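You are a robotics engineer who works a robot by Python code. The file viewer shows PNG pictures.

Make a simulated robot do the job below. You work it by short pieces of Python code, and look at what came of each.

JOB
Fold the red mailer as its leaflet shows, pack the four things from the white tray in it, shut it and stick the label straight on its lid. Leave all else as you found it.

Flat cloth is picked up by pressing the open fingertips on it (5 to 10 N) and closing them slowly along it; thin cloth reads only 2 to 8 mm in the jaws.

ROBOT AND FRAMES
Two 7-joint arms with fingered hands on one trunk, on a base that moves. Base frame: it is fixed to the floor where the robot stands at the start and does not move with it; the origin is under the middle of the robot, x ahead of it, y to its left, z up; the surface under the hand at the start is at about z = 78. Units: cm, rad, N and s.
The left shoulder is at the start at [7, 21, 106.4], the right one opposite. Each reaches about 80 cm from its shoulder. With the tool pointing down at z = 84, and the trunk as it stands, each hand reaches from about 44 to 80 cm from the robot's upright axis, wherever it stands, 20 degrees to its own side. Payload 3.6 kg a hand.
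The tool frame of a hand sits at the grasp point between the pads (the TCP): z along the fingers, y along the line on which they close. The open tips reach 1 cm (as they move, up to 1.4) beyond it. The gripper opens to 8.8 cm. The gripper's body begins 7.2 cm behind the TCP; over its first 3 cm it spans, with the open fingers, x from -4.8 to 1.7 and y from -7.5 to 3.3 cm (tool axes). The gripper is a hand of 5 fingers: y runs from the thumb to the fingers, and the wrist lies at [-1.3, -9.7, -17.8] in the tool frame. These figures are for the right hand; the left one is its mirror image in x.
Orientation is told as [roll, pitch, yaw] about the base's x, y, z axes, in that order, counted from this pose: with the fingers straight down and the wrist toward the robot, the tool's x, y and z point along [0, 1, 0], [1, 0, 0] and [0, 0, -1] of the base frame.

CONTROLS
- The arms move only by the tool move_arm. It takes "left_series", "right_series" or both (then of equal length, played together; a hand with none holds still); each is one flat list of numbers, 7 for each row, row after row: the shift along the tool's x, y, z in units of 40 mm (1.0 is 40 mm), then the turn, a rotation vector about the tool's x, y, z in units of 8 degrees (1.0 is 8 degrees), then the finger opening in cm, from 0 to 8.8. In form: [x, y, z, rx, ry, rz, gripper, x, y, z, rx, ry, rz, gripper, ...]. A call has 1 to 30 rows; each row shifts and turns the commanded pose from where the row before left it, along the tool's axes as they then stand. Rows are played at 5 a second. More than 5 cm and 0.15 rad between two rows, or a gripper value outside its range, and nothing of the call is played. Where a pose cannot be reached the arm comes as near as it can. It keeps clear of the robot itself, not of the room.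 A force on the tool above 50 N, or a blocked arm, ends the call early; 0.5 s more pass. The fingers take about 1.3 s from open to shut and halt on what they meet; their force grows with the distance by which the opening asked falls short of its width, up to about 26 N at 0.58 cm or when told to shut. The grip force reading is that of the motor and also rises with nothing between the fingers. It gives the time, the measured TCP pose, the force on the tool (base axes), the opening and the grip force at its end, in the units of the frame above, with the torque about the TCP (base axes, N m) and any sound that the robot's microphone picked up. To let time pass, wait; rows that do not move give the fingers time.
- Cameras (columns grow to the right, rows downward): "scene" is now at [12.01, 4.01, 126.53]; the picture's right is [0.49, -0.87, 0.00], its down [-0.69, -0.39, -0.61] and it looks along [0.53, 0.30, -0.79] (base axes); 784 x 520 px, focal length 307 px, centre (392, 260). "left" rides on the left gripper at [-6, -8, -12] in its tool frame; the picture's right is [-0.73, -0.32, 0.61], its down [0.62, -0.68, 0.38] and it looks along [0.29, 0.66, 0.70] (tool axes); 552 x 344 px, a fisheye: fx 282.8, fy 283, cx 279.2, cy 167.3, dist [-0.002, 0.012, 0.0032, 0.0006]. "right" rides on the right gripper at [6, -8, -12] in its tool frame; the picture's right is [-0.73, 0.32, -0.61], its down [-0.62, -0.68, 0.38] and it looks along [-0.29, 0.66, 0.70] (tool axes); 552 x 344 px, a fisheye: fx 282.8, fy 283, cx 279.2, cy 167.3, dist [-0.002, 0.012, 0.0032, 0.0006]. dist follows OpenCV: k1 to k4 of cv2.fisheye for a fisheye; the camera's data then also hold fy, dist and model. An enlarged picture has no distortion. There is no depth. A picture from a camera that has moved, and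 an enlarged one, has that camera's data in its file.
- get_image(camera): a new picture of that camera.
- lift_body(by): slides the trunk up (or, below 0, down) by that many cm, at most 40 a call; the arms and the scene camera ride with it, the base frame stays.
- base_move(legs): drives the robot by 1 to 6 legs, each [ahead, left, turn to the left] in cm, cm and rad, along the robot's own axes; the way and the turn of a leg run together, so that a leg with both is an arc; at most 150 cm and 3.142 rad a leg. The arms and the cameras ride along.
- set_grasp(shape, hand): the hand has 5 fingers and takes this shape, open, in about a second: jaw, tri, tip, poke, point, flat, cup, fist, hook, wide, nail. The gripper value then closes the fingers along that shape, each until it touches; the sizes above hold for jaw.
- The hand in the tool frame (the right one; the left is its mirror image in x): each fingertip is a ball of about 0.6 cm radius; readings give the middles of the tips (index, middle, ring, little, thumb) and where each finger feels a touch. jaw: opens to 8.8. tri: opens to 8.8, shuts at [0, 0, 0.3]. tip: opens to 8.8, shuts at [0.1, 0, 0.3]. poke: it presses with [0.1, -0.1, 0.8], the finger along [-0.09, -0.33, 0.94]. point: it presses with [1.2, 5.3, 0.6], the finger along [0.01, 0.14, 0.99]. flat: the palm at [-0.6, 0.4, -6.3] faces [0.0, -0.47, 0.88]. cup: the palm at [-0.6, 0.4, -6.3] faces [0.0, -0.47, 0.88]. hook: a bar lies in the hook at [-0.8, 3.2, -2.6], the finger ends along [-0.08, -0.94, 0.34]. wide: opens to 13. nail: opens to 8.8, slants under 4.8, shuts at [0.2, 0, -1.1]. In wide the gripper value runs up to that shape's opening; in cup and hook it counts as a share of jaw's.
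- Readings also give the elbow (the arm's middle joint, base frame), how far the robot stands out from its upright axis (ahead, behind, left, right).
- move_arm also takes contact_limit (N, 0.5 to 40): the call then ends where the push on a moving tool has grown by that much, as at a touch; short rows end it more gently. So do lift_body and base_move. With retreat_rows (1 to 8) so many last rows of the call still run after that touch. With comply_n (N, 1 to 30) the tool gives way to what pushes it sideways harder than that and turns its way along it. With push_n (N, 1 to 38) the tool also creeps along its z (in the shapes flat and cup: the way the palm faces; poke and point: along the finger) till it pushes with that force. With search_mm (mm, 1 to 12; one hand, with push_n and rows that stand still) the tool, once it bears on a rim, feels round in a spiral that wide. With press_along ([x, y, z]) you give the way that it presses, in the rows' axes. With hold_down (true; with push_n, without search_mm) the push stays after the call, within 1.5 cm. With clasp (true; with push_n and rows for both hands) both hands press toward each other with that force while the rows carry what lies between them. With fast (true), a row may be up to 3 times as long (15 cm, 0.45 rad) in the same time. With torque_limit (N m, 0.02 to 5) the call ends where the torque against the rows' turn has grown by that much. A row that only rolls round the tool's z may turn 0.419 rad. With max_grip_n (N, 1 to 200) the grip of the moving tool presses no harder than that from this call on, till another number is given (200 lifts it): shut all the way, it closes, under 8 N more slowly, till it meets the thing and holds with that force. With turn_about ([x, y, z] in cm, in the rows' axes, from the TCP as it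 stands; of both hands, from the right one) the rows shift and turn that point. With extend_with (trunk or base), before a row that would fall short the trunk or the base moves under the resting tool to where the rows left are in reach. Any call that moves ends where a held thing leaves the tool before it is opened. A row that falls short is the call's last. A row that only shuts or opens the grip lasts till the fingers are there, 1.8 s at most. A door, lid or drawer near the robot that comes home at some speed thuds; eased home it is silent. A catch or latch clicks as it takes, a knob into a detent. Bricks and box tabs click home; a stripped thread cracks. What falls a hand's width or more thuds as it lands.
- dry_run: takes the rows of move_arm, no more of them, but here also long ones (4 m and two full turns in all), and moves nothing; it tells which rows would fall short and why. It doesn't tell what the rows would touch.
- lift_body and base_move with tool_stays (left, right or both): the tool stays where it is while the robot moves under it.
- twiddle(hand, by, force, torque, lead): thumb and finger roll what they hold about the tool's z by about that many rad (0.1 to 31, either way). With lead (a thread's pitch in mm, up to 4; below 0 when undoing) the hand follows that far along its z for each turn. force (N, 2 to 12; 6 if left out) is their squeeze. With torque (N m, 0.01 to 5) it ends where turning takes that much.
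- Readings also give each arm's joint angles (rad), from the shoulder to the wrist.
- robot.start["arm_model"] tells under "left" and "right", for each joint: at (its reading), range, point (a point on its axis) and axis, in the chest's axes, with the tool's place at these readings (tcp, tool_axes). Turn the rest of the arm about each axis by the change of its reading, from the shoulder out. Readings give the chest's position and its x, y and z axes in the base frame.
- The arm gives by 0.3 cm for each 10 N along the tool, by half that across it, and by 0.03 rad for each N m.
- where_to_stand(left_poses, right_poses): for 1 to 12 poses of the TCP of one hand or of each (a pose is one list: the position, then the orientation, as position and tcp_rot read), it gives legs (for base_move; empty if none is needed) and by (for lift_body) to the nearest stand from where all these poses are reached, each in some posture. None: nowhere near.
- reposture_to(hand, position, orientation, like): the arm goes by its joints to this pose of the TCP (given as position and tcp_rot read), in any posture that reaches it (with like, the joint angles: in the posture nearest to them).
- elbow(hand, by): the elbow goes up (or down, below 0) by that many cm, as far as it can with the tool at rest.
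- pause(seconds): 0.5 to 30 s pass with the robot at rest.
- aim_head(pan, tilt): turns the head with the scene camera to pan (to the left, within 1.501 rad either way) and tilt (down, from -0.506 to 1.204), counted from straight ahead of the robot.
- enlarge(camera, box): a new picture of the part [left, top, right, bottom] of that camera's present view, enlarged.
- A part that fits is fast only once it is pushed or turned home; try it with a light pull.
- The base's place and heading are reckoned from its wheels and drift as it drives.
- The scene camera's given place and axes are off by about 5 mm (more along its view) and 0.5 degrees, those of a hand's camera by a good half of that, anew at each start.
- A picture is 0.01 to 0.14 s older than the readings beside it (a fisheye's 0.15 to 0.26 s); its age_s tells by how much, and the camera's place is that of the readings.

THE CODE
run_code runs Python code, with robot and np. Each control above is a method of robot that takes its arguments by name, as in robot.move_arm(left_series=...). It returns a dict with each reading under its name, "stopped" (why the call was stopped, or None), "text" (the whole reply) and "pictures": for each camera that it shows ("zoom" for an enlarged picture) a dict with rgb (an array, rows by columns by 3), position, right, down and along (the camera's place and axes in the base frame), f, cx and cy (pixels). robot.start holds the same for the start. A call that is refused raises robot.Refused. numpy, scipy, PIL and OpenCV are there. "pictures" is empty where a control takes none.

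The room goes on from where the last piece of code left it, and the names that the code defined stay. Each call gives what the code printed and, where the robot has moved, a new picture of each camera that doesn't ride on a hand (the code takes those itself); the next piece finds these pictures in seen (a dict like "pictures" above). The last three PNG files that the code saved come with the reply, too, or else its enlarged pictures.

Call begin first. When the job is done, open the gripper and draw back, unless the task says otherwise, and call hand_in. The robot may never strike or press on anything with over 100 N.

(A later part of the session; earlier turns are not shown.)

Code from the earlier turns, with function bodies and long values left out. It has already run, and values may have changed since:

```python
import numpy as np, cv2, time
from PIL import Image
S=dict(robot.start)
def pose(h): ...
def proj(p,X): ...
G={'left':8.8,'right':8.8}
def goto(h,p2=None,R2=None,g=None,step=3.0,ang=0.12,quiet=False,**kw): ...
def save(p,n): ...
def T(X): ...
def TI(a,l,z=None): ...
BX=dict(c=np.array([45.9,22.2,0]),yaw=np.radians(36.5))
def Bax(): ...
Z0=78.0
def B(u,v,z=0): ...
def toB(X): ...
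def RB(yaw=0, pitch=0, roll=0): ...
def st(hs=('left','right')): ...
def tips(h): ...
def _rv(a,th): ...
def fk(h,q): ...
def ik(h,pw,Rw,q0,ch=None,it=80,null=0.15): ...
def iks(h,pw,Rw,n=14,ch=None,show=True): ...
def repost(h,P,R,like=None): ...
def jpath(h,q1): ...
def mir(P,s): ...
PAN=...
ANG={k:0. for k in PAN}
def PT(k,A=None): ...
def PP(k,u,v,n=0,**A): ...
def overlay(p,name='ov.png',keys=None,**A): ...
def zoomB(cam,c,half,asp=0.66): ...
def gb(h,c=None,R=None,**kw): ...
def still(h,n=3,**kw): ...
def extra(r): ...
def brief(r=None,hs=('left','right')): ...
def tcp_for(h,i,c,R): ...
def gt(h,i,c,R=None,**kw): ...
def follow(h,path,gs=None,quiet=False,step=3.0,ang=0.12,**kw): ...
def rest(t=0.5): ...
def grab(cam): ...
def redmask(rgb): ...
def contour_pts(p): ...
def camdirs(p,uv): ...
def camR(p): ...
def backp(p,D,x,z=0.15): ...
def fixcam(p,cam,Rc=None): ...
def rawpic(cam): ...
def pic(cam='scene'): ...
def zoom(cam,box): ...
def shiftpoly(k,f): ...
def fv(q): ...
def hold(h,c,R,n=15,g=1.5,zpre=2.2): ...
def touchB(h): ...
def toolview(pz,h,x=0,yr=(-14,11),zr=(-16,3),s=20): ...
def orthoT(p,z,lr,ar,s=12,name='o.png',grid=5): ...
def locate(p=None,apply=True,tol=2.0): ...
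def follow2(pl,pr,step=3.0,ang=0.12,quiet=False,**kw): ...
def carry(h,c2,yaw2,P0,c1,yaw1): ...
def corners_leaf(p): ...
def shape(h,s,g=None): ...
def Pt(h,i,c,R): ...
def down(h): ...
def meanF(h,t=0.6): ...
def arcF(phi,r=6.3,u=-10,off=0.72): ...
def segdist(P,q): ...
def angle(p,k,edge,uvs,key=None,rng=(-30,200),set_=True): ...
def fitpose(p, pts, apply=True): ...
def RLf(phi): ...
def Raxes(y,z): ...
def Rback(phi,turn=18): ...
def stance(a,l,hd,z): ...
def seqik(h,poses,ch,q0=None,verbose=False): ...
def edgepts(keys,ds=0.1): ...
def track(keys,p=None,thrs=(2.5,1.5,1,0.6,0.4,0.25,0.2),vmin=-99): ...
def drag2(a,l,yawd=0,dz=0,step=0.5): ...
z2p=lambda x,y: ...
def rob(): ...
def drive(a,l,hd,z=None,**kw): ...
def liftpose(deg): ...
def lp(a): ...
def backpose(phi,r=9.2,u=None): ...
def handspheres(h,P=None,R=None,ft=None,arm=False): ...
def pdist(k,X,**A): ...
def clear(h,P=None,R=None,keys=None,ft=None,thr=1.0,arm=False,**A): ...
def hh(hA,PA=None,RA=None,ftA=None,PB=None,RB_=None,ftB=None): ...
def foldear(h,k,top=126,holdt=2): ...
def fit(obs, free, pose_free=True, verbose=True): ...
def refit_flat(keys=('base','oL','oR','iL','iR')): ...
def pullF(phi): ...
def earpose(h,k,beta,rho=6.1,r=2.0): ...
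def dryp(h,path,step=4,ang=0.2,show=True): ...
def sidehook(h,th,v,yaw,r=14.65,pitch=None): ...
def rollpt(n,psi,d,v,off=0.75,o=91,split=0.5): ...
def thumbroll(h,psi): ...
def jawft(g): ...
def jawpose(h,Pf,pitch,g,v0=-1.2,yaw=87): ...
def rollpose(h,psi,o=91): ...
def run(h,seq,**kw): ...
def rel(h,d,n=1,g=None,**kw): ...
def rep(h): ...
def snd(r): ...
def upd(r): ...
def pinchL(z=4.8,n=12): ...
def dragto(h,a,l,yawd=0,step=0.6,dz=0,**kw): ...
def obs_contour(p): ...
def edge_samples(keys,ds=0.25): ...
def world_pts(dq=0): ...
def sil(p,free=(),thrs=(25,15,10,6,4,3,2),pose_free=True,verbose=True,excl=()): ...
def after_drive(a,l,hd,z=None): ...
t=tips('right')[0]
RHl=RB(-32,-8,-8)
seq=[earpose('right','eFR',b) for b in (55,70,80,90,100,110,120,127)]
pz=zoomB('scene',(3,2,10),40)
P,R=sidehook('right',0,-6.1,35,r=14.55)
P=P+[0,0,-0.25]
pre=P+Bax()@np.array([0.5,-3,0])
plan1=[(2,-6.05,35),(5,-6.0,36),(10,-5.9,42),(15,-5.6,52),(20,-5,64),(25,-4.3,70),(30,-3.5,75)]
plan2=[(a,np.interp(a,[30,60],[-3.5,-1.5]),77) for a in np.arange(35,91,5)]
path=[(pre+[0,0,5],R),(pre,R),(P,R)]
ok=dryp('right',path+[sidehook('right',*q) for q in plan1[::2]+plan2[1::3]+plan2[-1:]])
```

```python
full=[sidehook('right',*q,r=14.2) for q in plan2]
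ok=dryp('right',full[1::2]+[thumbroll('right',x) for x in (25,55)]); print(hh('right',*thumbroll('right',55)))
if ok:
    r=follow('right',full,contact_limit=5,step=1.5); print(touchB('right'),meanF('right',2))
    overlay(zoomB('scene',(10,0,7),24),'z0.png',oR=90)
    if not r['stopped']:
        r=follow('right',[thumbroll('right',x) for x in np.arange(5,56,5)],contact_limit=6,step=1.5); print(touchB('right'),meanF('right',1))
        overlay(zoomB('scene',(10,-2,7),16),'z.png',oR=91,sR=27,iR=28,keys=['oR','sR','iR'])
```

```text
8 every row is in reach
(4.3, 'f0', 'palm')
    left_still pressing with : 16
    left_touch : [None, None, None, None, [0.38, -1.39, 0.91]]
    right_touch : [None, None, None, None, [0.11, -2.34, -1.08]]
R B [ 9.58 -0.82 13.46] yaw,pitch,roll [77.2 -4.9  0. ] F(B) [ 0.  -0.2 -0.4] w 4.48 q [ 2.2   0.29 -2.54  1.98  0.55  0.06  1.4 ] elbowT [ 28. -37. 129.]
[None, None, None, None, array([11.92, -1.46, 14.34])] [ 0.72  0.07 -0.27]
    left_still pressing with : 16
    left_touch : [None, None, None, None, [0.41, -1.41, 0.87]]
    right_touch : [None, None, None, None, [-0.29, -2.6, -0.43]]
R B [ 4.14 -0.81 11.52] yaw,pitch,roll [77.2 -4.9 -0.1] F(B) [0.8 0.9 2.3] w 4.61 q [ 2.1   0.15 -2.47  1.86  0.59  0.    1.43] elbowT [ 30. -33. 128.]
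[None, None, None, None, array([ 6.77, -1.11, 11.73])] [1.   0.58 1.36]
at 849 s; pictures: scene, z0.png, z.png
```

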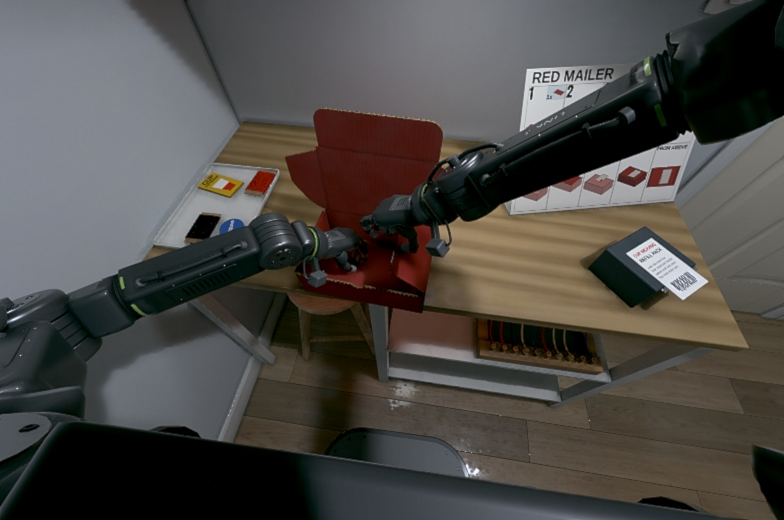

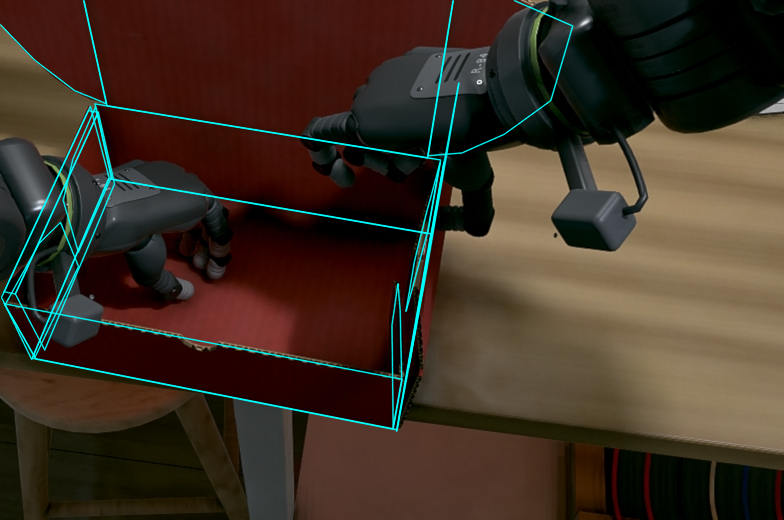

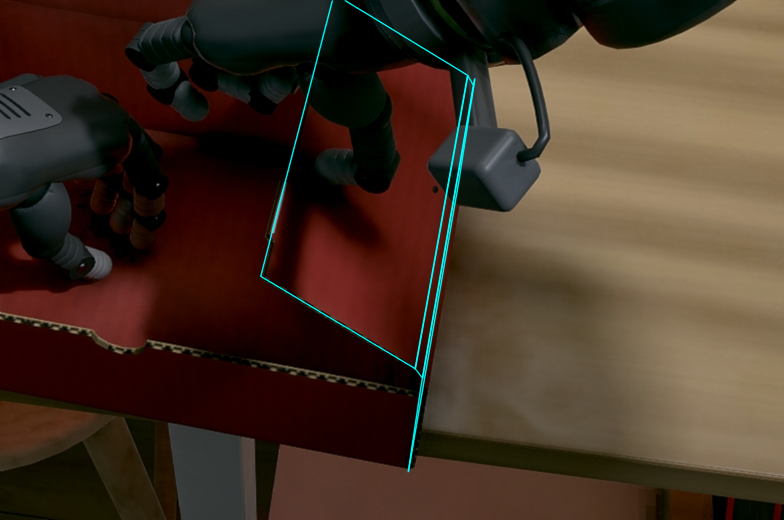

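```python
follow('right',[thumbroll('right',x) for x in (40,25,10)]+[sidehook('right',a,-1.5,77,r=14.0) for a in (90,82)],quiet=True); print(touchB('right'))
P,R=pose('right'); follow('right',[(P+Bax()@np.array([1.5,0,3.5]),R),(P+Bax()@np.array([10,-1,5]),R)],quiet=True)
shape('right','jaw',6.8)
r=upd(robot.elbow(hand='right',by=-16)); brief(r,('right',)); rest()
ANG.update(oR=67,sR=12,iR=12)
pz=zoomB('scene',(12,-2,7),18); overlay(pz,'z.png',keys=['oR','sR','iR','F','eFR','eKR'])
def rollpose(h,psi,o=91):
    n=h[0].upper(); s=1 if n=='R' else -1
    Pf=rollpt(n,psi,5.85,0,off=0.74,o=o)
    pitch=np.interp(psi,[24,60,90,120,150,162],[-22,-25,-22,-11,0,3])
    g=(12.72-s*Pf[0])/np.cos(np.radians(pitch))-1.24
    if psi<100: g=6.8
    return jawpose(h,Pf,pitch,g),round(float(g),2)
KK=[k for k in PAN if k!='base']
for psi in (24,60,90,105,120,135,150,162):
    (P,R),g=rollpose('right',psi); ft=jawft(g)
    print(psi,g,toB(P),{k:v for k,v in clear('right',P,R,ft=ft,keys=KK,oR=91,sR=psi/2,iR=psi/2,thr=0.3).items()},hh('right',P,R,ft))
seq=[rollpose('right',24,o=o) for o in (56,64,72,80,86,91)]+[rollpose('right',p) for p in (32,40,48,56,64,72,80,90)]
ok=dryp('right',[q for q,g in seq]+[rollpose('right',p)[0] for p in (120,150,162)])
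```

```text
[None, None, None, None, None]
    left_still pressing with : 16
    left_touch : [None, None, None, None, [0.44, -1.31, 1.0]]
R B [21.67 -1.76 18.03] yaw,pitch,roll [76.9 -7.2  0.3] F(B) [-0.6 -0.6  0.3] w 6.76 q [ 1.38  1.09 -1.4   2.14 -1.44  0.87  2.85] elbowT [ 20. -56. 111.]
24 6.8 [13.79 -1.4  12.83] {'tip0:iR': 0.1, 'tip1:iR': 0.1} (11.9, 'tip1', 'f0')
60 6.8 [10.57 -1.4  10.41] {'tip0:iR': 0.1, 'tip1:iR': 0.1} (8.2, 'tip1', 'f0')
90 6.8 [ 9.38 -1.4   7.66] {'tip0:iR': 0.1, 'tip1:iR': 0.0} (6.4, 'tip1', 'f0')
105 6.31 [ 9.21 -1.4   6.49] {'tip0:iR': 0.1, 'tip1:iR': 0.0, 'tip2:iR': 0.3, 'tip4:oR': 0.1} (6.1, 'f1', 'f0')
120 5.75 [ 9.37 -1.38  5.36] {'tip0:iR': 0.1, 'tip1:iR': 0.0, 'tip2:iR': 0.2, 'tip4:oR': 0.1} (5.9, 'f1', 'f0')
135 4.89 [ 9.71 -1.36  4.34] {'tip0:iR': 0.0, 'tip1:iR': 0.0, 'tip2:iR': 0.1, 'tip4:oR': 0.1} (5.9, 'f1', 'f0')
150 3.77 [10.21 -1.33  3.48] {'tip0:iR': 0.0, 'tip1:iR': -0.0, 'tip2:iR': 0.1, 'tip4:oR': 0.0} (6.2, 'f1', 'f0')
162 2.73 [10.71 -1.3   2.89] {'tip0:iR': 0.0, 'tip1:iR': -0.0, 'tip2:iR': 0.0, 'tip4:oR': 0.0} (6.7, 'f1', 'f0')
18 every row is in reach
at 857 s; pictures: scene, z.png
```

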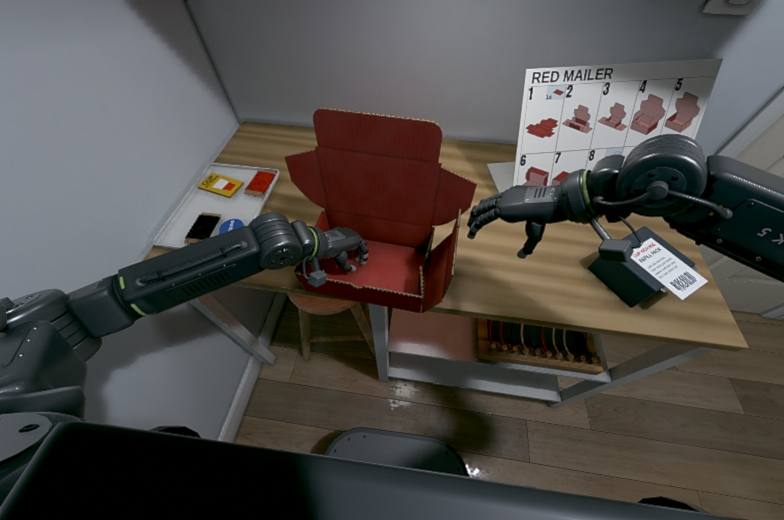

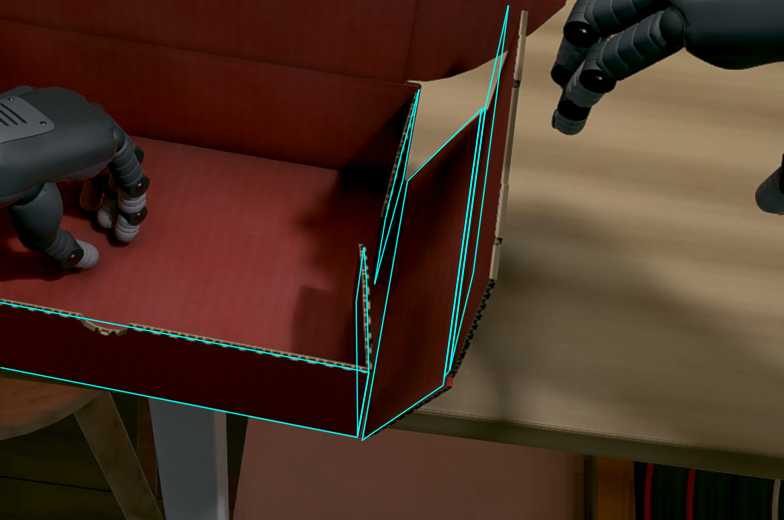

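```python
goto('right',g=6.8,max_grip_n=15,quiet=True)
run('right',seq[:1],quiet=True,contact_limit=3)
r=run('right',seq[1:],contact_limit=6); print(touchB('right'),meanF('right'))
save(zoomB('scene',(10,-2,6),14),'z0.png')
if not r['stopped']:
    r=run('right',[(rollpose('right',97)[0],6.8)]+[rollpose('right',p) for p in (106,116,125,132,138)],contact_limit=6); print(touchB('right'),meanF('right'),S['right_finger_force'])
    pz=zoomB('scene',(10,-2,5),14); overlay(pz,'z.png',oR=91,sR=75,iR=63,keys=['oR','sR','iR']); save(pic('left'),'l.png')
```

```text
left_still pressing with : 16
    left_touch : [None, None, None, None, [0.36, -1.37, 1.03]]
    right_touch : [None, [-0.83, 4.22, 0.99], None, None, None]
R B [ 9.4  -1.58  7.69] yaw,pitch,roll [ 87.4 -22.3  -0.3] F(B) [ 0.8 -0.4  1.5] w 6.79 q [ 1.1   0.76 -1.49  1.88 -1.39  0.5   2.46] elbowT [ 25. -49. 103.]
[None, array([ 5.16, -0.55,  8.38]), None, None, None] [-0.5  -0.26  1.82]
    left_still pressing with : 16
    left_touch : [None, None, None, None, [0.44, -1.43, 0.92]]
    right_touch : [[0.57, 2.67, 0.72], None, None, None, [0.01, -2.84, 0.38]]
   STOP: stopped in row 4 (right hand): the force on the tool changed by as much as was asked; the commanded pose now lies on the row's line, as far along as t
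R B [ 9.56 -1.35  6.46] yaw,pitch,roll [ 87.  -15.9   0.5] F(B) [ 4.6 -0.6  1.6] w 5.1 q [ 1.19  0.72 -1.57  1.85 -1.48  0.55  2.6 ] elbowT [ 27. -48. 105.]
[array([ 6.77, -1.78,  6.5 ]), None, None, None, array([12.19, -1.49,  5.32])] [ 4.18 -0.43  1.74] 1.7
at 870 s; pictures: scene, z0.png, z.png, l.png
```

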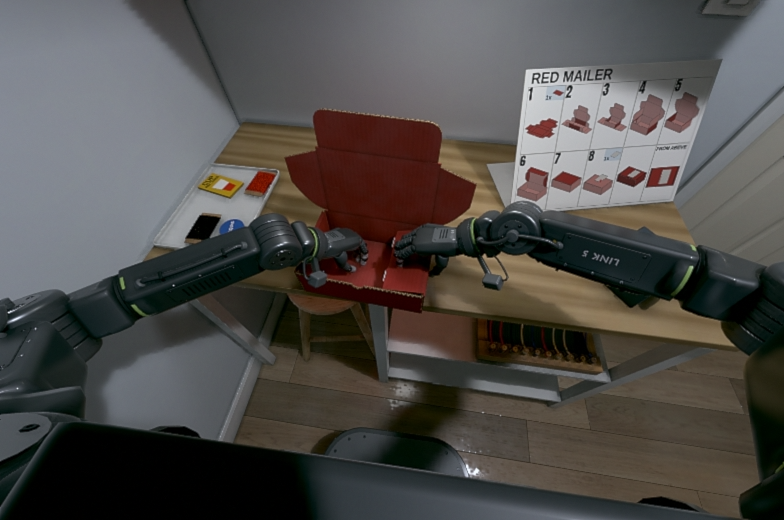

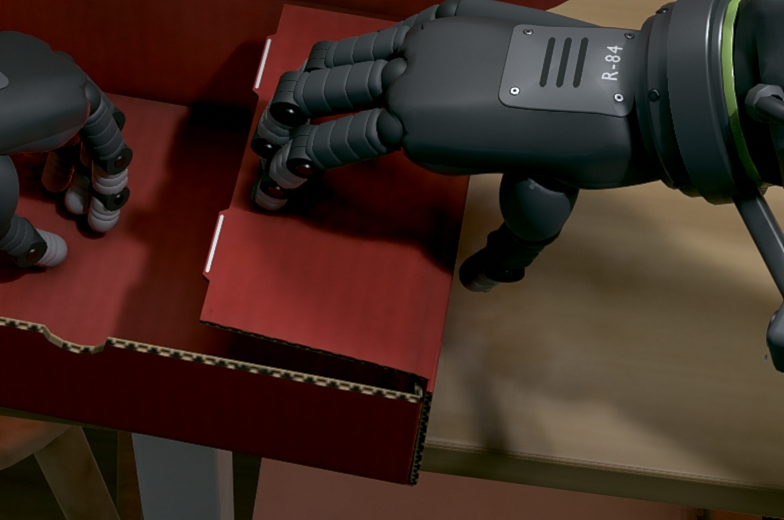

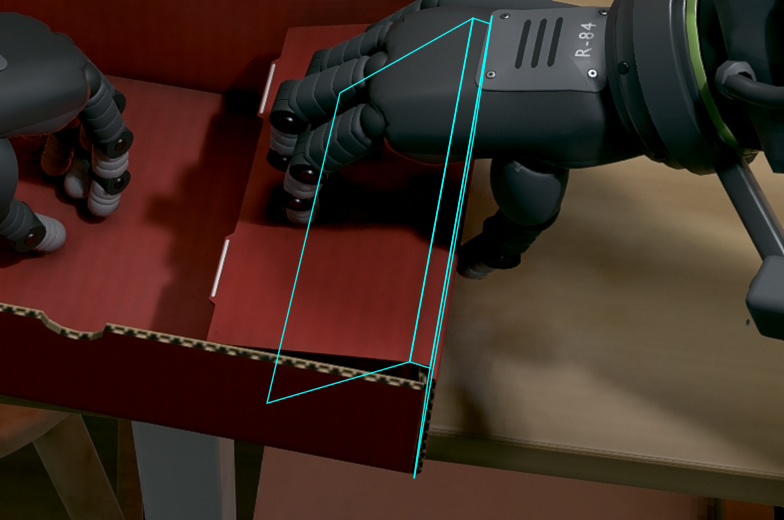

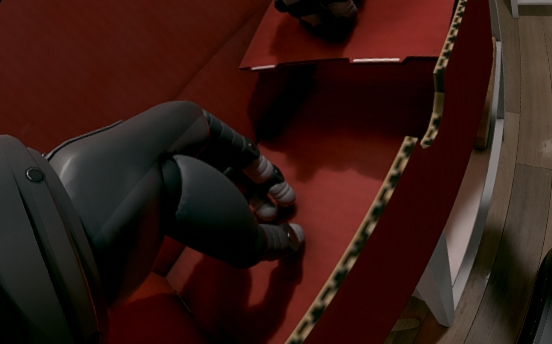

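```python
def rollpose2(h,psi,d,pitch):
    n=h[0].upper(); s=1 if n=='R' else -1
    Pf=rollpt(n,psi,d,0,off=0.74,o=91,split=0.52)
    g=(12.8-s*Pf[0])/np.cos(np.radians(pitch))-1.24
    return jawpose(h,Pf,pitch,g),round(float(g),2)
for psi,d,pit in ((112,5.0,-15),(124,5.05,-11),(134,5.1,-7),(143,5.2,-3),(151,5.3,0),(158,5.4,2)):
    q,g=rollpose2('right',psi,d,pit)
    if psi==112: g=5.5
    r=run('right',[(q,g)],quiet=True,step=0.5); F=np.array(S['right_ft_force'])@Bax(); print(psi,g,end=' '); rep('right')
    if r['stopped'] or np.linalg.norm(F)>10: break
print(touchB('right')); rest()
save(zoomB('scene',(10,-3,5),12),'z.png'); save(zoomB('left',(11,0,2.5),9),'l.png')
```

```text
112 5.5 [ 9.51 -1.31  6.47] F [1.9 0.7 3. ] w 5.42 ff 1.2
124 5.0 [ 9.78 -1.36  5.6 ] F [2.2 0.1 6.1] w 4.72 ff 2.0
134 4.52 [10.07 -1.43  4.65] F [ 0.6 -0.1  3.7] w 4.07 ff 1.3
143 4.03 [ 9.95 -1.3   4.29] F [ 0.  -0.5  3. ] w 4.06 ff 0.1
151 3.52 [10.67 -1.38  3.98] F [ 0.9 -0.   2.5] w 3.2 ff 4.2
158 3.02 [10.61 -1.27  3.48] F [ 0.7 -0.9  4.3] w 2.99 ff 1.5
[array([ 9.17, -1.73,  2.9 ]), None, None, None, array([12.18, -1.49,  3.35])]
at 876 s; pictures: scene, z.png, l.png
```

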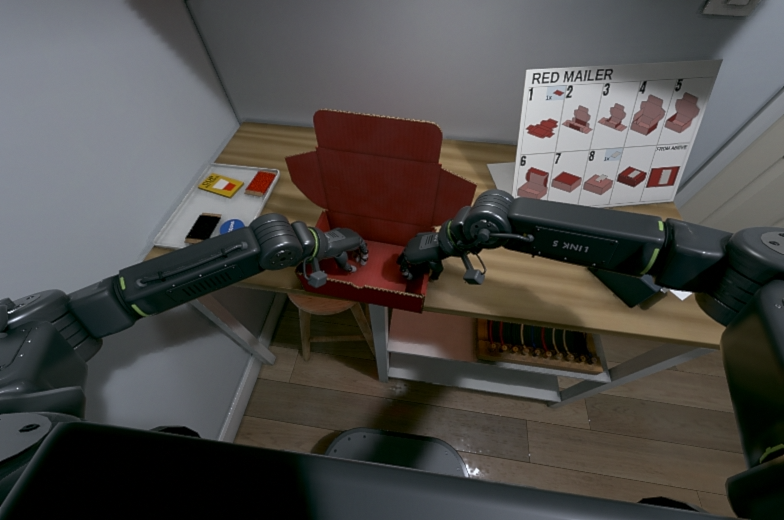

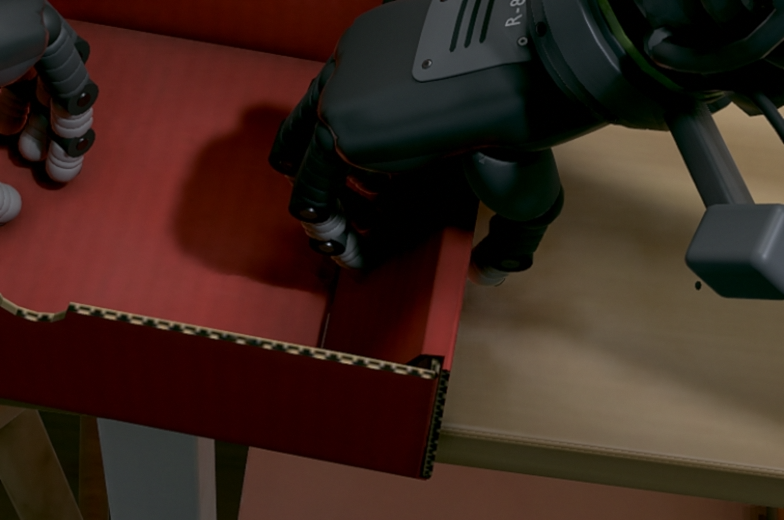

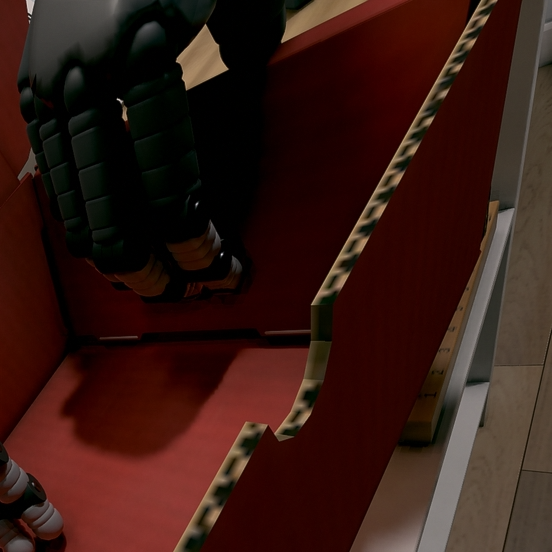

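```python
r=goto('right',B(10.62,-1.3,2.35),RB(87,3),step=0.3,contact_limit=9); print(touchB('right'))
if not r['stopped']:
    seq=[((B(12.08-g/2,-1.3,2.35+0.12*i/5),RB(87,3-1.8*i)),g) for i,g in enumerate((2.5,2.0,1.55,1.1,0.7,0.3))]
    seq[-1]=((B(11.7,-1.3,2.47),RB(87,-6)),0.3)
    r=run('right',seq+[seq[-1]]*2,max_grip_n=22); print(touchB('right'),S['right_finger_force']); rest(1); rep('right')
save(zoomB('scene',(10,-3,5),10),'z.png'); save(zoomB('left',(11,0,2),8),'l.png')
```

```text
left_still pressing with : 16
    left_touch : [None, None, None, None, [0.39, -1.4, 0.93]]
    right_touch : [[0.5, 1.38, 0.45], None, [-2.33, 1.5, 0.21], None, [0.06, -1.68, 0.31]]
R B [10.56 -1.37  2.4 ] yaw,pitch,roll [87.   2.5 -0.1] F(B) [-0.8 -0.1  1.4] w 2.98 q [ 1.28  0.59 -1.7   1.78 -1.73  0.76  2.88] elbowT [ 29. -44. 106.]
[array([ 9.17, -1.79,  1.89]), None, array([9.19, 1.04, 2.13]), None, array([12.24, -1.52,  2.16])]
SOUND ['heard: click, click']
    left_mean force : [-1.53, 1.14, 16.63]
    left_still pressing with : 16
    left_touch : [None, None, None, None, [0.53, -1.43, 1.0]]
    right_mean force : [0.51, -2.17, -0.22]
    right_touch : [[0.53, 0.44, 0.26], [-1.0, 0.65, 0.13], [-2.31, 0.65, -0.06], [-3.58, 0.88, -1.11], [0.14, -0.38, 0.09]]
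    heard : click, click
R B [11.86 -1.39  2.35] yaw,pitch,roll [87.4 -5.6  0. ] F(B) [ 2.9 -0.   0.4] w 0.95 q [ 1.21  0.69 -1.66  1.81 -1.63  0.63  2.7 ] elbowT [ 27. -47. 105.]
[array([11.38, -1.9 ,  2.13]), array([11.25, -0.36,  2.28]), array([11.33,  0.95,  2.47]), array([11.26,  2.22,  3.54]), array([12.23, -1.55,  2.22])] 22.1
[11.86 -1.43  2.35] F [ 2.8 -0.4  1.1] w 0.96 ff 21.7
at 881 s; pictures: scene, z.png, l.png
```

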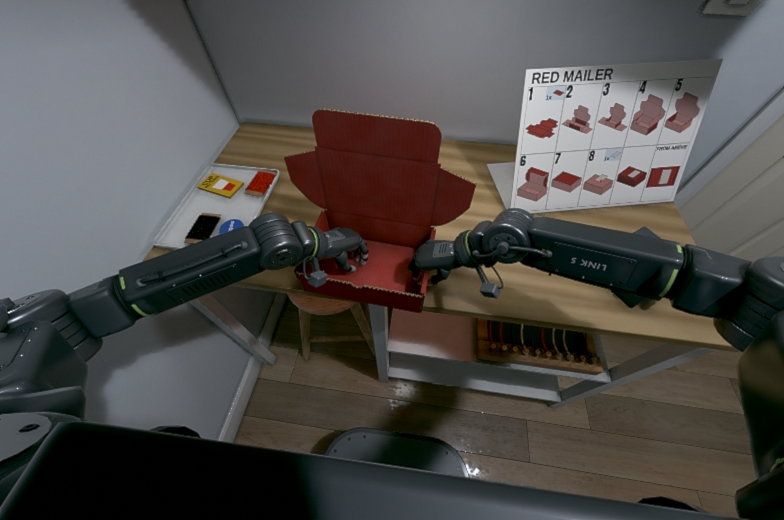

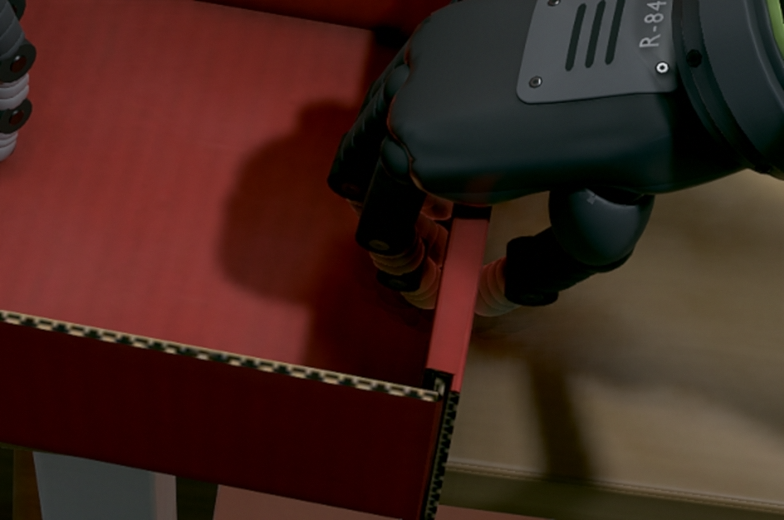

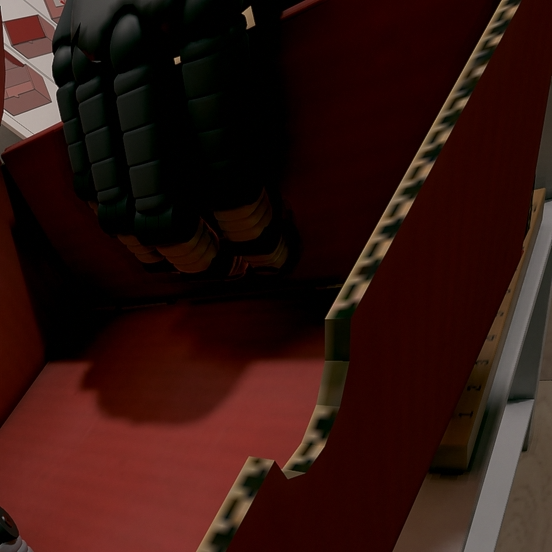

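```python
r=upd(robot.move_arm(right_series=[0,0,0.003,0.2,0,0,0.3]*4)); rep('right')
rel('right',(0,0,0),4,g=3,max_grip_n=200); rest()
r=goto('right',B(11.7,-1.4,11),RB(87,0),step=1.5,contact_limit=4,quiet=True)
gb('right',(21,-3,15),RB(70,-10),quiet=True); rest()
ANG.update(oR=90,sR=90,iR=90,eFR=90,eKR=90,eFL=90,eKL=90)
save(zoomB('left',(11,0,2),9),'l.png')
P,R=pose('left'); follow('left',[(P+[0,0,3],R),(P+[0,0,10],R),(B(-20,-3,16),RB(-55,-12))],quiet=True); rest()
pz=zoomB('scene',(0,2,10),34); sil(pz,['K']); overlay(pz,'z.png'); save(zoomB('scene',(0,0,4),17),'z1.png'); st()
```

```text
[11.82 -1.39  2.3 ] F [1.1 0.2 0.7] w 0.82 ff 22.5
sil n 409 rms 0.9 T [42.15  1.11] yaw -3.5 {'K': 87.6}
L B [-20.08  -3.23  15.37] yaw,pitch,roll [-55.2 -12.2  -0.3] F(B) [-0.6  0.   0.7] w 1.12 q [ 0.67  1.46 -0.77  1.92  2.07 -0.85 -0.87] elbowT [  6.  42. 111.]
R B [20.83 -3.16 15.04] yaw,pitch,roll [69.4 -9.7  0.2] F(B) [ 0.3  0.4 -0.7] w 2.86 q [ 0.68  0.96 -0.71  2.24 -1.8   1.09  3.02] elbowT [ 17. -54. 101.]
at 894 s; pictures: scene, l.png, z.png, z1.png
```

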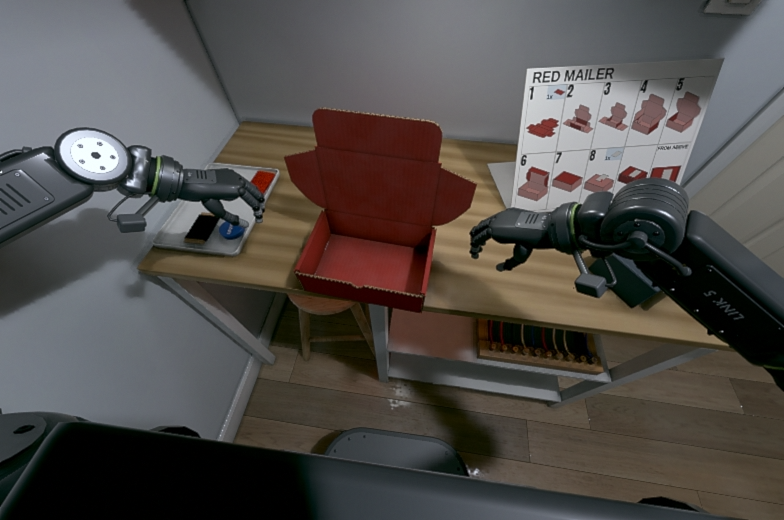

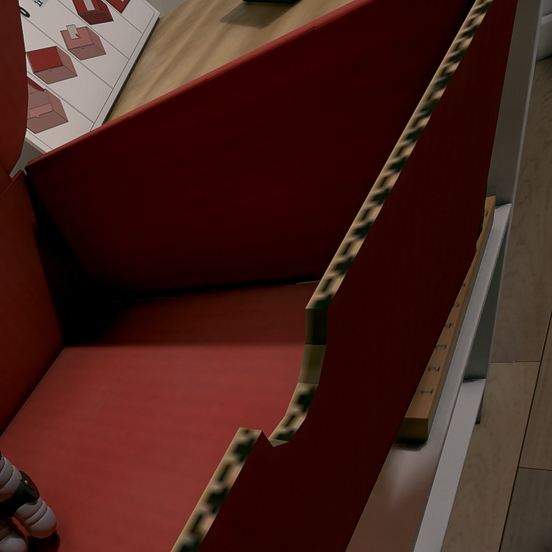

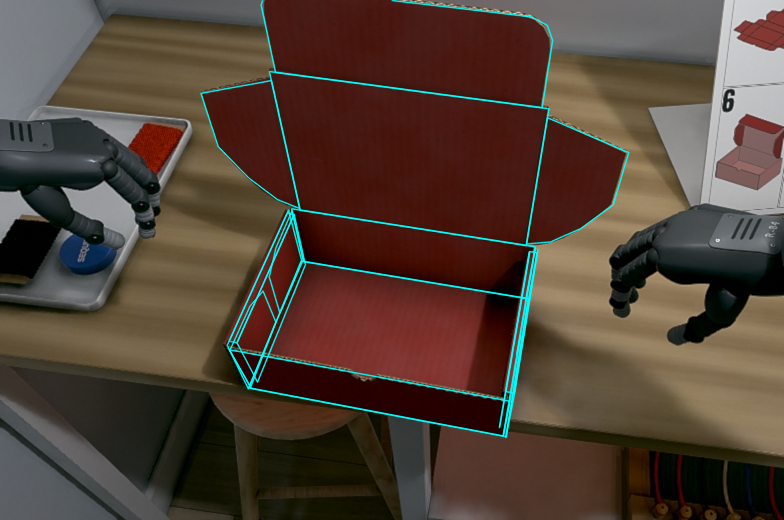

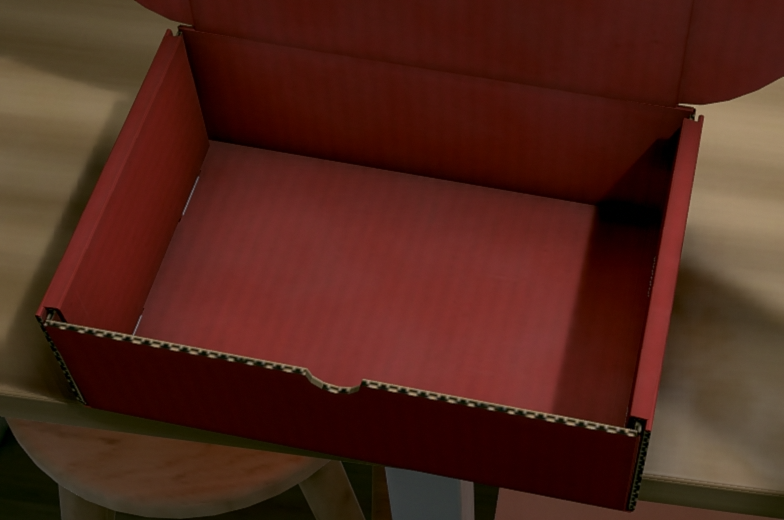

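```python
gb('right',(24,-1,18),RB(85,-10)); 
Pq,Rq=B(24,-1,18),RB(85,-10)
q,e,m,el=ik('right',Pq,Rq,[0.91,0.9,-1.08,1.9,1.73,-0.81,-0.69]); print(q,e,m); jpath('right',q)
```

```text
R B [23.84 -0.95 18.07] yaw,pitch,roll [ 85.  -10.    0.1] F(B) [0.7 0.3 0.2] w 2.86 q [ 0.8   0.97 -0.68  2.03 -1.42  1.23  2.57] elbowT [ 18. -54. 103.]
[ 1.17  1.1  -1.16  2.02  1.89 -1.   -0.64] 1.5587468005037626e-14 0.4146707919975394
  tcpT [ 39. -23.  96.] elbT [ 18. -54. 102.] wristT [ 39. -36. 112.]
  tcpT [ 38. -17. 103.] elbT [ 18. -55. 103.] wristT [ 39. -35. 112.]
  tcpT [ 40. -15. 110.] elbT [ 19. -55. 104.] wristT [ 39. -35. 112.]
  tcpT [ 44. -16. 114.] elbT [ 19. -55. 105.] wristT [ 39. -35. 112.]
  tcpT [ 49. -18. 115.] elbT [ 19. -55. 106.] wristT [ 39. -35. 112.]
  tcpT [ 53. -20. 111.] elbT [ 19. -55. 106.] wristT [ 39. -35. 112.]
  tcpT [ 52. -22. 104.] elbT [ 19. -56. 107.] wristT [ 39. -35. 112.]
  tcpT [ 47. -23.  99.] elbT [ 19. -56. 108.] wristT [ 39. -35. 112.]
  tcpT [ 40. -23.  96.] elbT [ 19. -56. 109.] wristT [ 39. -35. 112.]
at 895 s; pictures: scene
```

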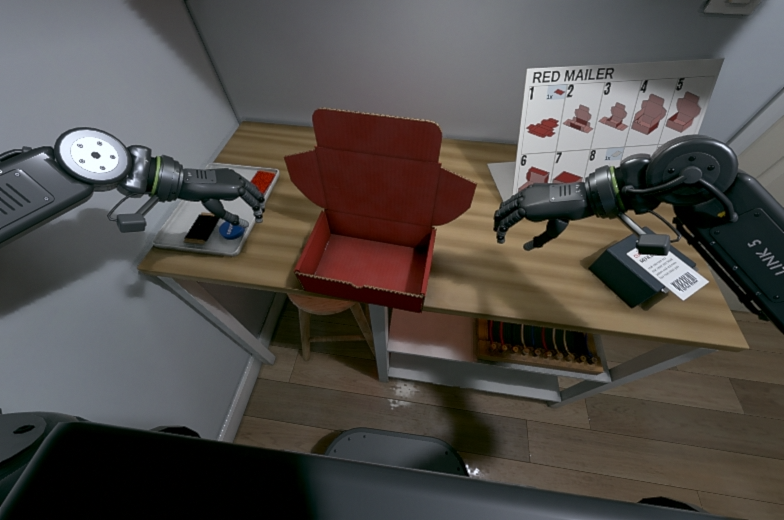

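```python
repost('right',Pq,Rq,q)
G['left']=G['right']=3.2
def both(cl,cr,Rl,Rr,**kw): return follow2([(B(*cl),Rl)],[(B(*cr),Rr)],**kw)
both((-11.65,-1.3,11),(11.65,-1.3,11),RB(-88,0),RB(88,0),quiet=True)
r=both((-11.65,-1.3,5),(11.65,-1.3,5),RB(-88,0),RB(88,0),step=1,contact_limit=4,quiet=True)
G['left']=G['right']=0.2
r=upd(robot.move_arm(left_series=[0,0,0,0,0,0,0.2],right_series=[0,0,0,0,0,0,0.2],max_grip_n=8)); rep('left'); rep('right')
drag2(45.5,2,0,dz=0.05)
r=upd(robot.move_arm(left_series=[0,0,0,0,0,0,3.2]*3,right_series=[0,0,0,0,0,0,3.2]*3,max_grip_n=200)); G['left']=G['right']=3.2
both((-11.65,-1.3,11.5),(11.65,-1.3,11.5),RB(-88,0),RB(88,0),quiet=True)
both((-18,-6,19),(22,-1,16),RB(-45,-12),RB(60,-10),quiet=True); rest()
pz=zoomB('scene',(0,2,10),38); sil(pz,['K']); overlay(pz,'z.png')
ps=pic(); uv=proj(ps,TI(56,40,79)); pt1=zoom('scene',[uv[0]-75,uv[1]-52,uv[0]+75,uv[1]+52]); save(pt1,'z1.png'); orthoT(pt1,0.8,(54,26),(38,73),s=24,grid=2); st()
```

```text
target q [ 1.19  1.11 -1.18  2.02  1.9  -0.99 -0.64] 0.0 0.43 [ 18.65 -56.22 108.93]
R B [23.98 -1.08 17.96] yaw,pitch,roll [85.1 -9.9  0.1] F(B) [ 0.5 -0.5 -0.3] w 2.86 q [ 1.15  1.11 -1.13  2.03  1.88 -1.   -0.64] elbowT [ 18. -56. 109.]
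SOUND ['heard: click, click']
[-11.7   -1.04   5.02] F [ 0.5  0.9 -0.5] w 0.77 ff 7.9
[11.64 -1.24  4.79] F [-0.4  0.6 -0.1] w 0.42 ff 7.9
    left_touch : [[-0.51, 0.42, 0.32], None, [2.39, 0.39, 0.2], [3.52, 0.3, -1.04], [-0.09, -0.67, 0.19]]
    right_touch : [[0.37, 0.34, 0.33], [-0.99, 0.39, 0.34], [-2.28, 0.39, 0.2], [-3.52, 0.52, -0.98], [0.01, -0.58, 0.26]]
L B [-12.66   1.32   4.97] yaw,pitch,roll [-84.6  -0.1   0.1] F(B) [-1.4  0.   1. ] w 0.72 q [ 0.98  0.96 -1.14  1.58  1.82 -1.18 -1.14] elbowT [ 19.  36. 103.]
R B [10.62  2.96  4.96] yaw,pitch,roll [91.7  0.3  0. ] F(B) [2.4 0.4 0.3] w 0.42 q [ 1.14  0.55 -1.38  1.62  1.54 -0.98 -0.59] elbowT [ 28. -43. 103.]
sil n 419 rms 1.0 T [45.47  1.84] yaw 0.4 {'K': 87.6}
L B [-18.25  -5.8   19.03] yaw,pitch,roll [-45.2 -12.1  -0.2] F(B) [-0.2  0.1 -0.7] w 3.13 q [ 0.99  1.57 -1.04  2.12  1.84 -0.71 -0.39] elbowT [  4.  43. 114.]
R B [21.95 -1.12 16.29] yaw,pitch,roll [ 59.5 -10.   -0.2] F(B) [ 0.7  0.6 -0.2] w 3.15 q [ 1.2   1.01 -1.24  2.03  1.44 -0.84 -0.06] elbowT [ 21. -54. 108.]
at 915 s; pictures: scene, z.png, z1.png, o.png
```

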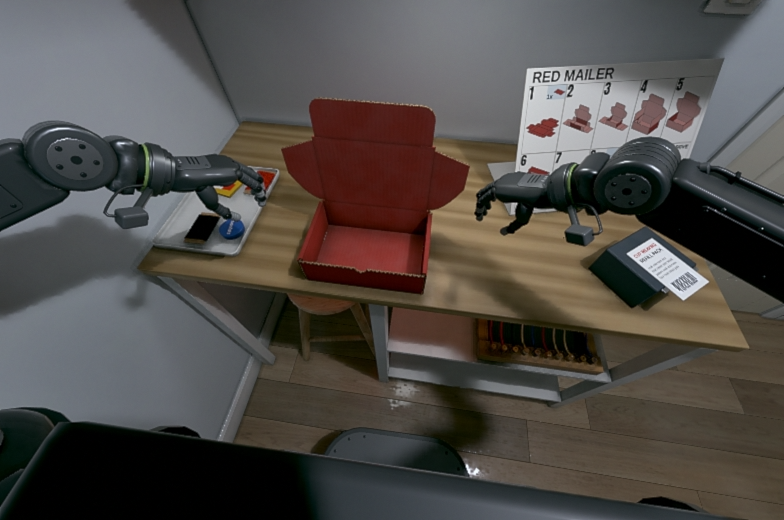

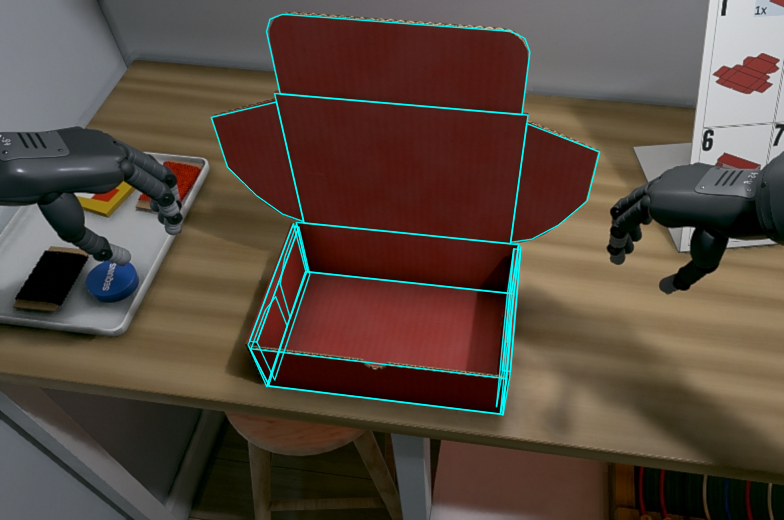

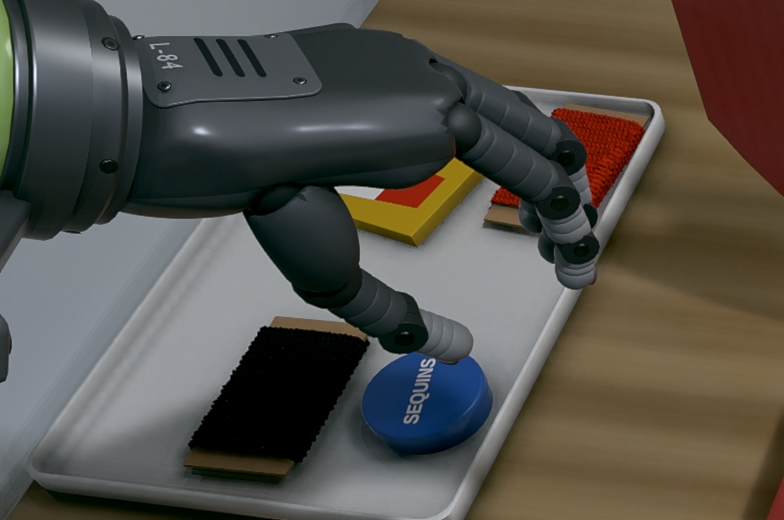

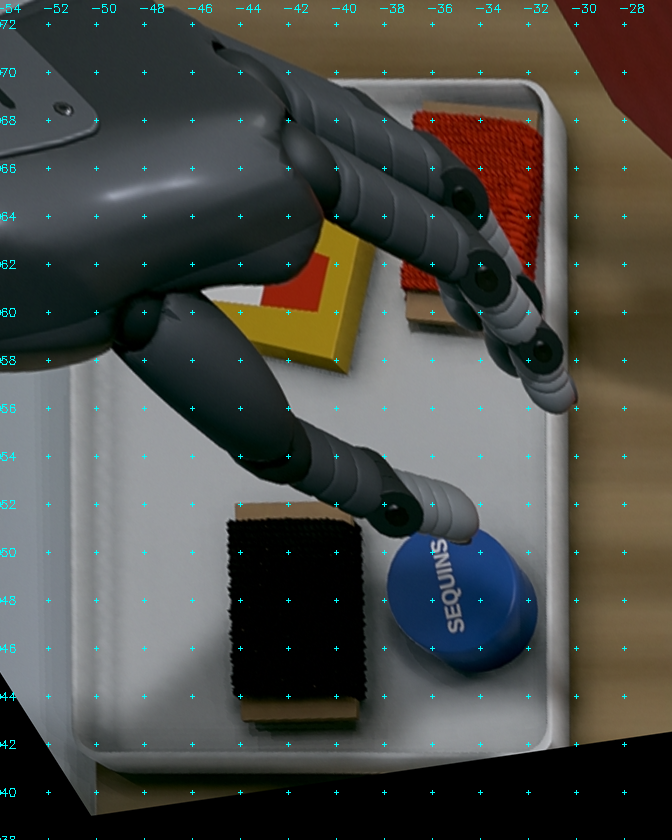

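```python
def bright(p,gain=2.2,gam=0.7):
    q=dict(p); q['rgb']=(255*np.clip(p['rgb']/255*gain,0,1)**gam).astype(np.uint8); return q
Rv=RB(60,-5,5)
print(clear('right',B(0,1.5,3.2),Rv,keys=KK,thr=1.5))
goto('right',g=1.2,quiet=True); gb('right',(6,0,14),Rv,quiet=True); gb('right',(0,1.5,11),Rv,quiet=True); gb('right',(0,1.5,3.2),Rv,contact_limit=3); rest()
a=zoomB('right',(-11.4,-4,0.3),3.2); b=zoomB('right',(-11.4,4,0.3),3.2)
gb('right',(0,1.5,11),Rv,quiet=True); gb('right',(22,-1,16),RB(60,-10),quiet=True)
Rv=RB(-60,-5,-5)
goto('left',g=1.2,quiet=True); gb('left',(-6,0,14),Rv,quiet=True); gb('left',(0,1.5,11),Rv,quiet=True); gb('left',(0,1.5,3.2),Rv,contact_limit=3); rest()
c=zoomB('left',(11.4,-4,0.3),3.2); d=zoomB('left',(11.4,4,0.3),3.2)
gb('left',(0,1.5,11),Rv,quiet=True); gb('left',(-18,-4,17),RB(-55,-10),quiet=True)
ims=[cv2.resize(bright(x,1.6 if i<2 else 3)['rgb'],(552,552)) for i,x in enumerate((a,b,c,d))]
Image.fromarray(np.vstack([np.hstack(ims[:2]),np.hstack(ims[2:])])).save('z.png')
```

```text
{'f3:lid': 0.9, 'f3:K': 0.9, 'tip3:K': 1.4}
R B [0.16 1.16 3.22] yaw,pitch,roll [60.3 -5.   5. ] F(B) [-0.1 -0.2 -0.3] w 1.09 q [ 1.11  0.28 -1.44  1.47  1.11 -0.78  0.16] elbowT [ 30. -36. 101.]
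L B [-0.17  1.58  3.12] yaw,pitch,roll [-60.   -5.2  -5. ] F(B) [0.7 0.3 0.5] w 1.0 q [ 0.97  0.79 -1.25  1.67  1.47 -0.8  -0.35] elbowT [ 21.  32. 101.]
at 940 s; pictures: scene, z.png
```

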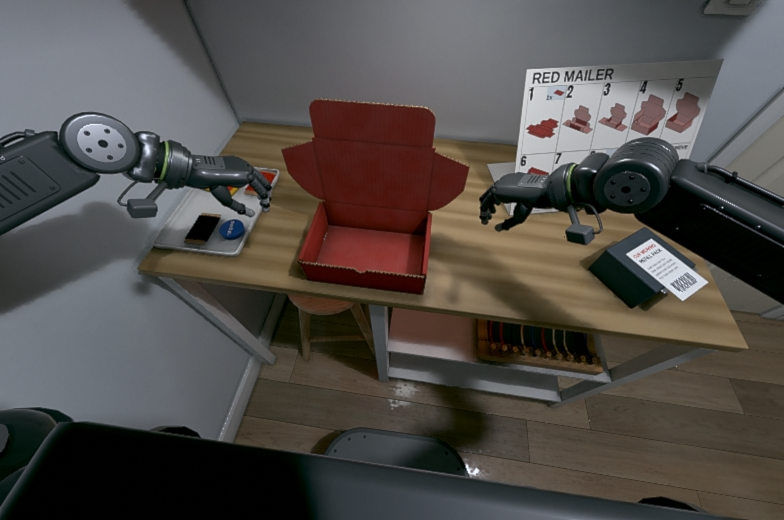

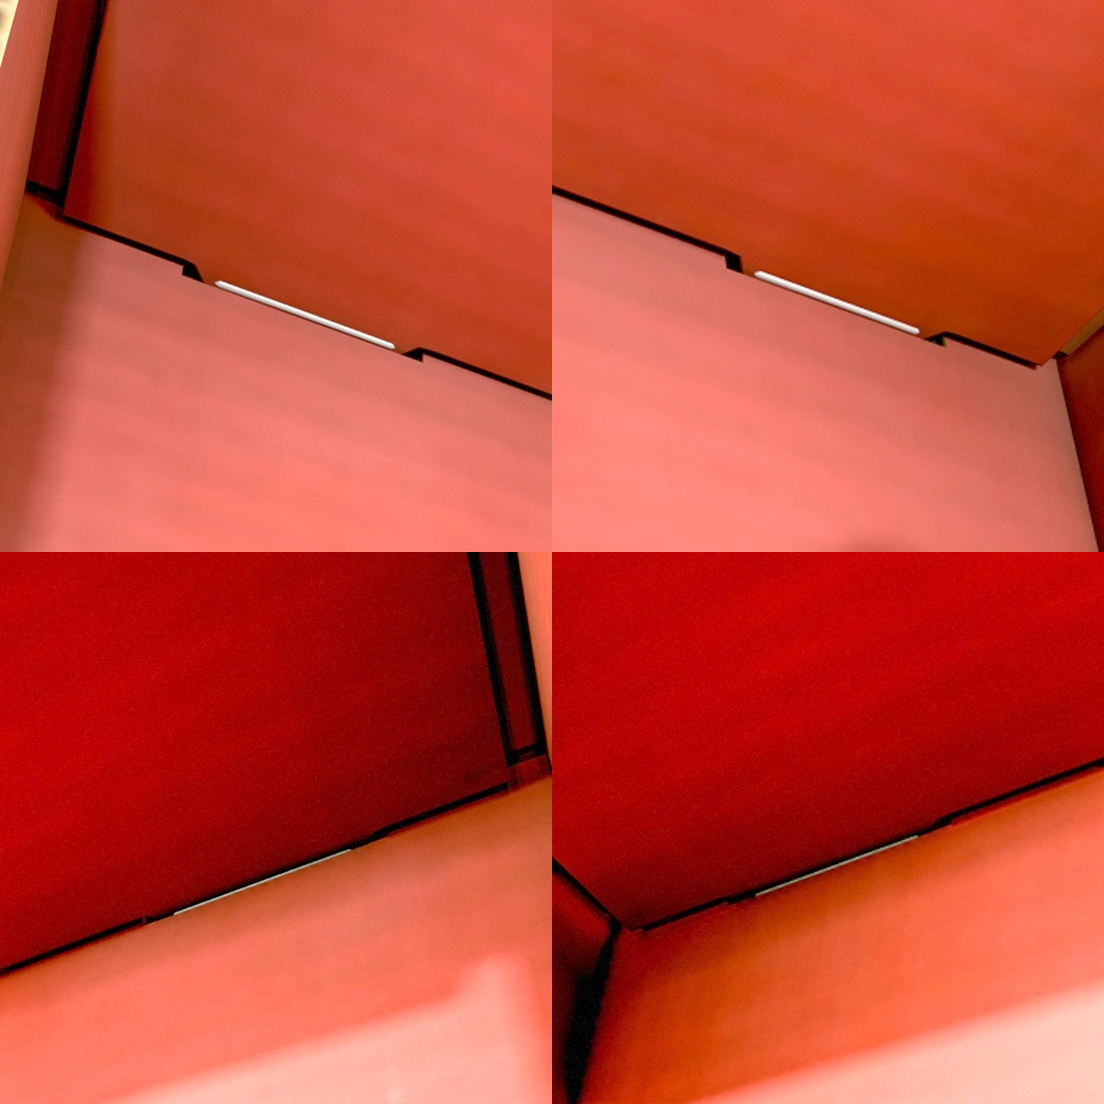

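```python
def pinchS(h,z=5,n=8,pitch=0):
    s=1 if h=='right' else -1
    gb(h,(s*11.65,-1.3,11.5),RB(s*88,pitch),g=3.2,quiet=True)
    r=gb(h,(s*11.65,-1.3,z),RB(s*88,pitch),step=1,contact_limit=4,quiet=True)
    r=goto(h,g=0.2,max_grip_n=n,quiet=True); rest(1); rep(h)
def unpinch(h):
    s=1 if h=='right' else -1
    rel(h,(0,0,0),3,g=3.2,max_grip_n=200); goto(h,B(s*11.65,-1.3,11.5),RB(s*88,0),quiet=True)
print('right'); pinchS('right'); unpinch('right')
Rv=RB(60,-5,5)
goto('right',g=1.2,quiet=True); gb('right',(6,0,14),Rv,quiet=True); gb('right',(1,1,11),Rv,quiet=True); gb('right',(1,1,3.2),Rv,contact_limit=3,quiet=True); rest()
def tabview(cam='right'):
    s=-1 if cam=='right' else 1
    return cv2.resize(bright(zoomB(cam,(s*11.4,-4,0.3),2.2),1.6 if s<0 else 3)['rgb'],(400,400))
V=[tabview()]
print('left'); pinchS('left'); V.append(tabview())
Image.fromarray(np.hstack(V)).save('z.png')
```

```text
right
[11.69 -1.41  4.93] F [0.5 0.3 0.4] w 0.47 ff 7.9
left
[-11.5   -1.37   4.96] F [ 0.1  0.3 -0.6] w 0.59 ff 7.8
at 967 s; pictures: scene, z.png
```

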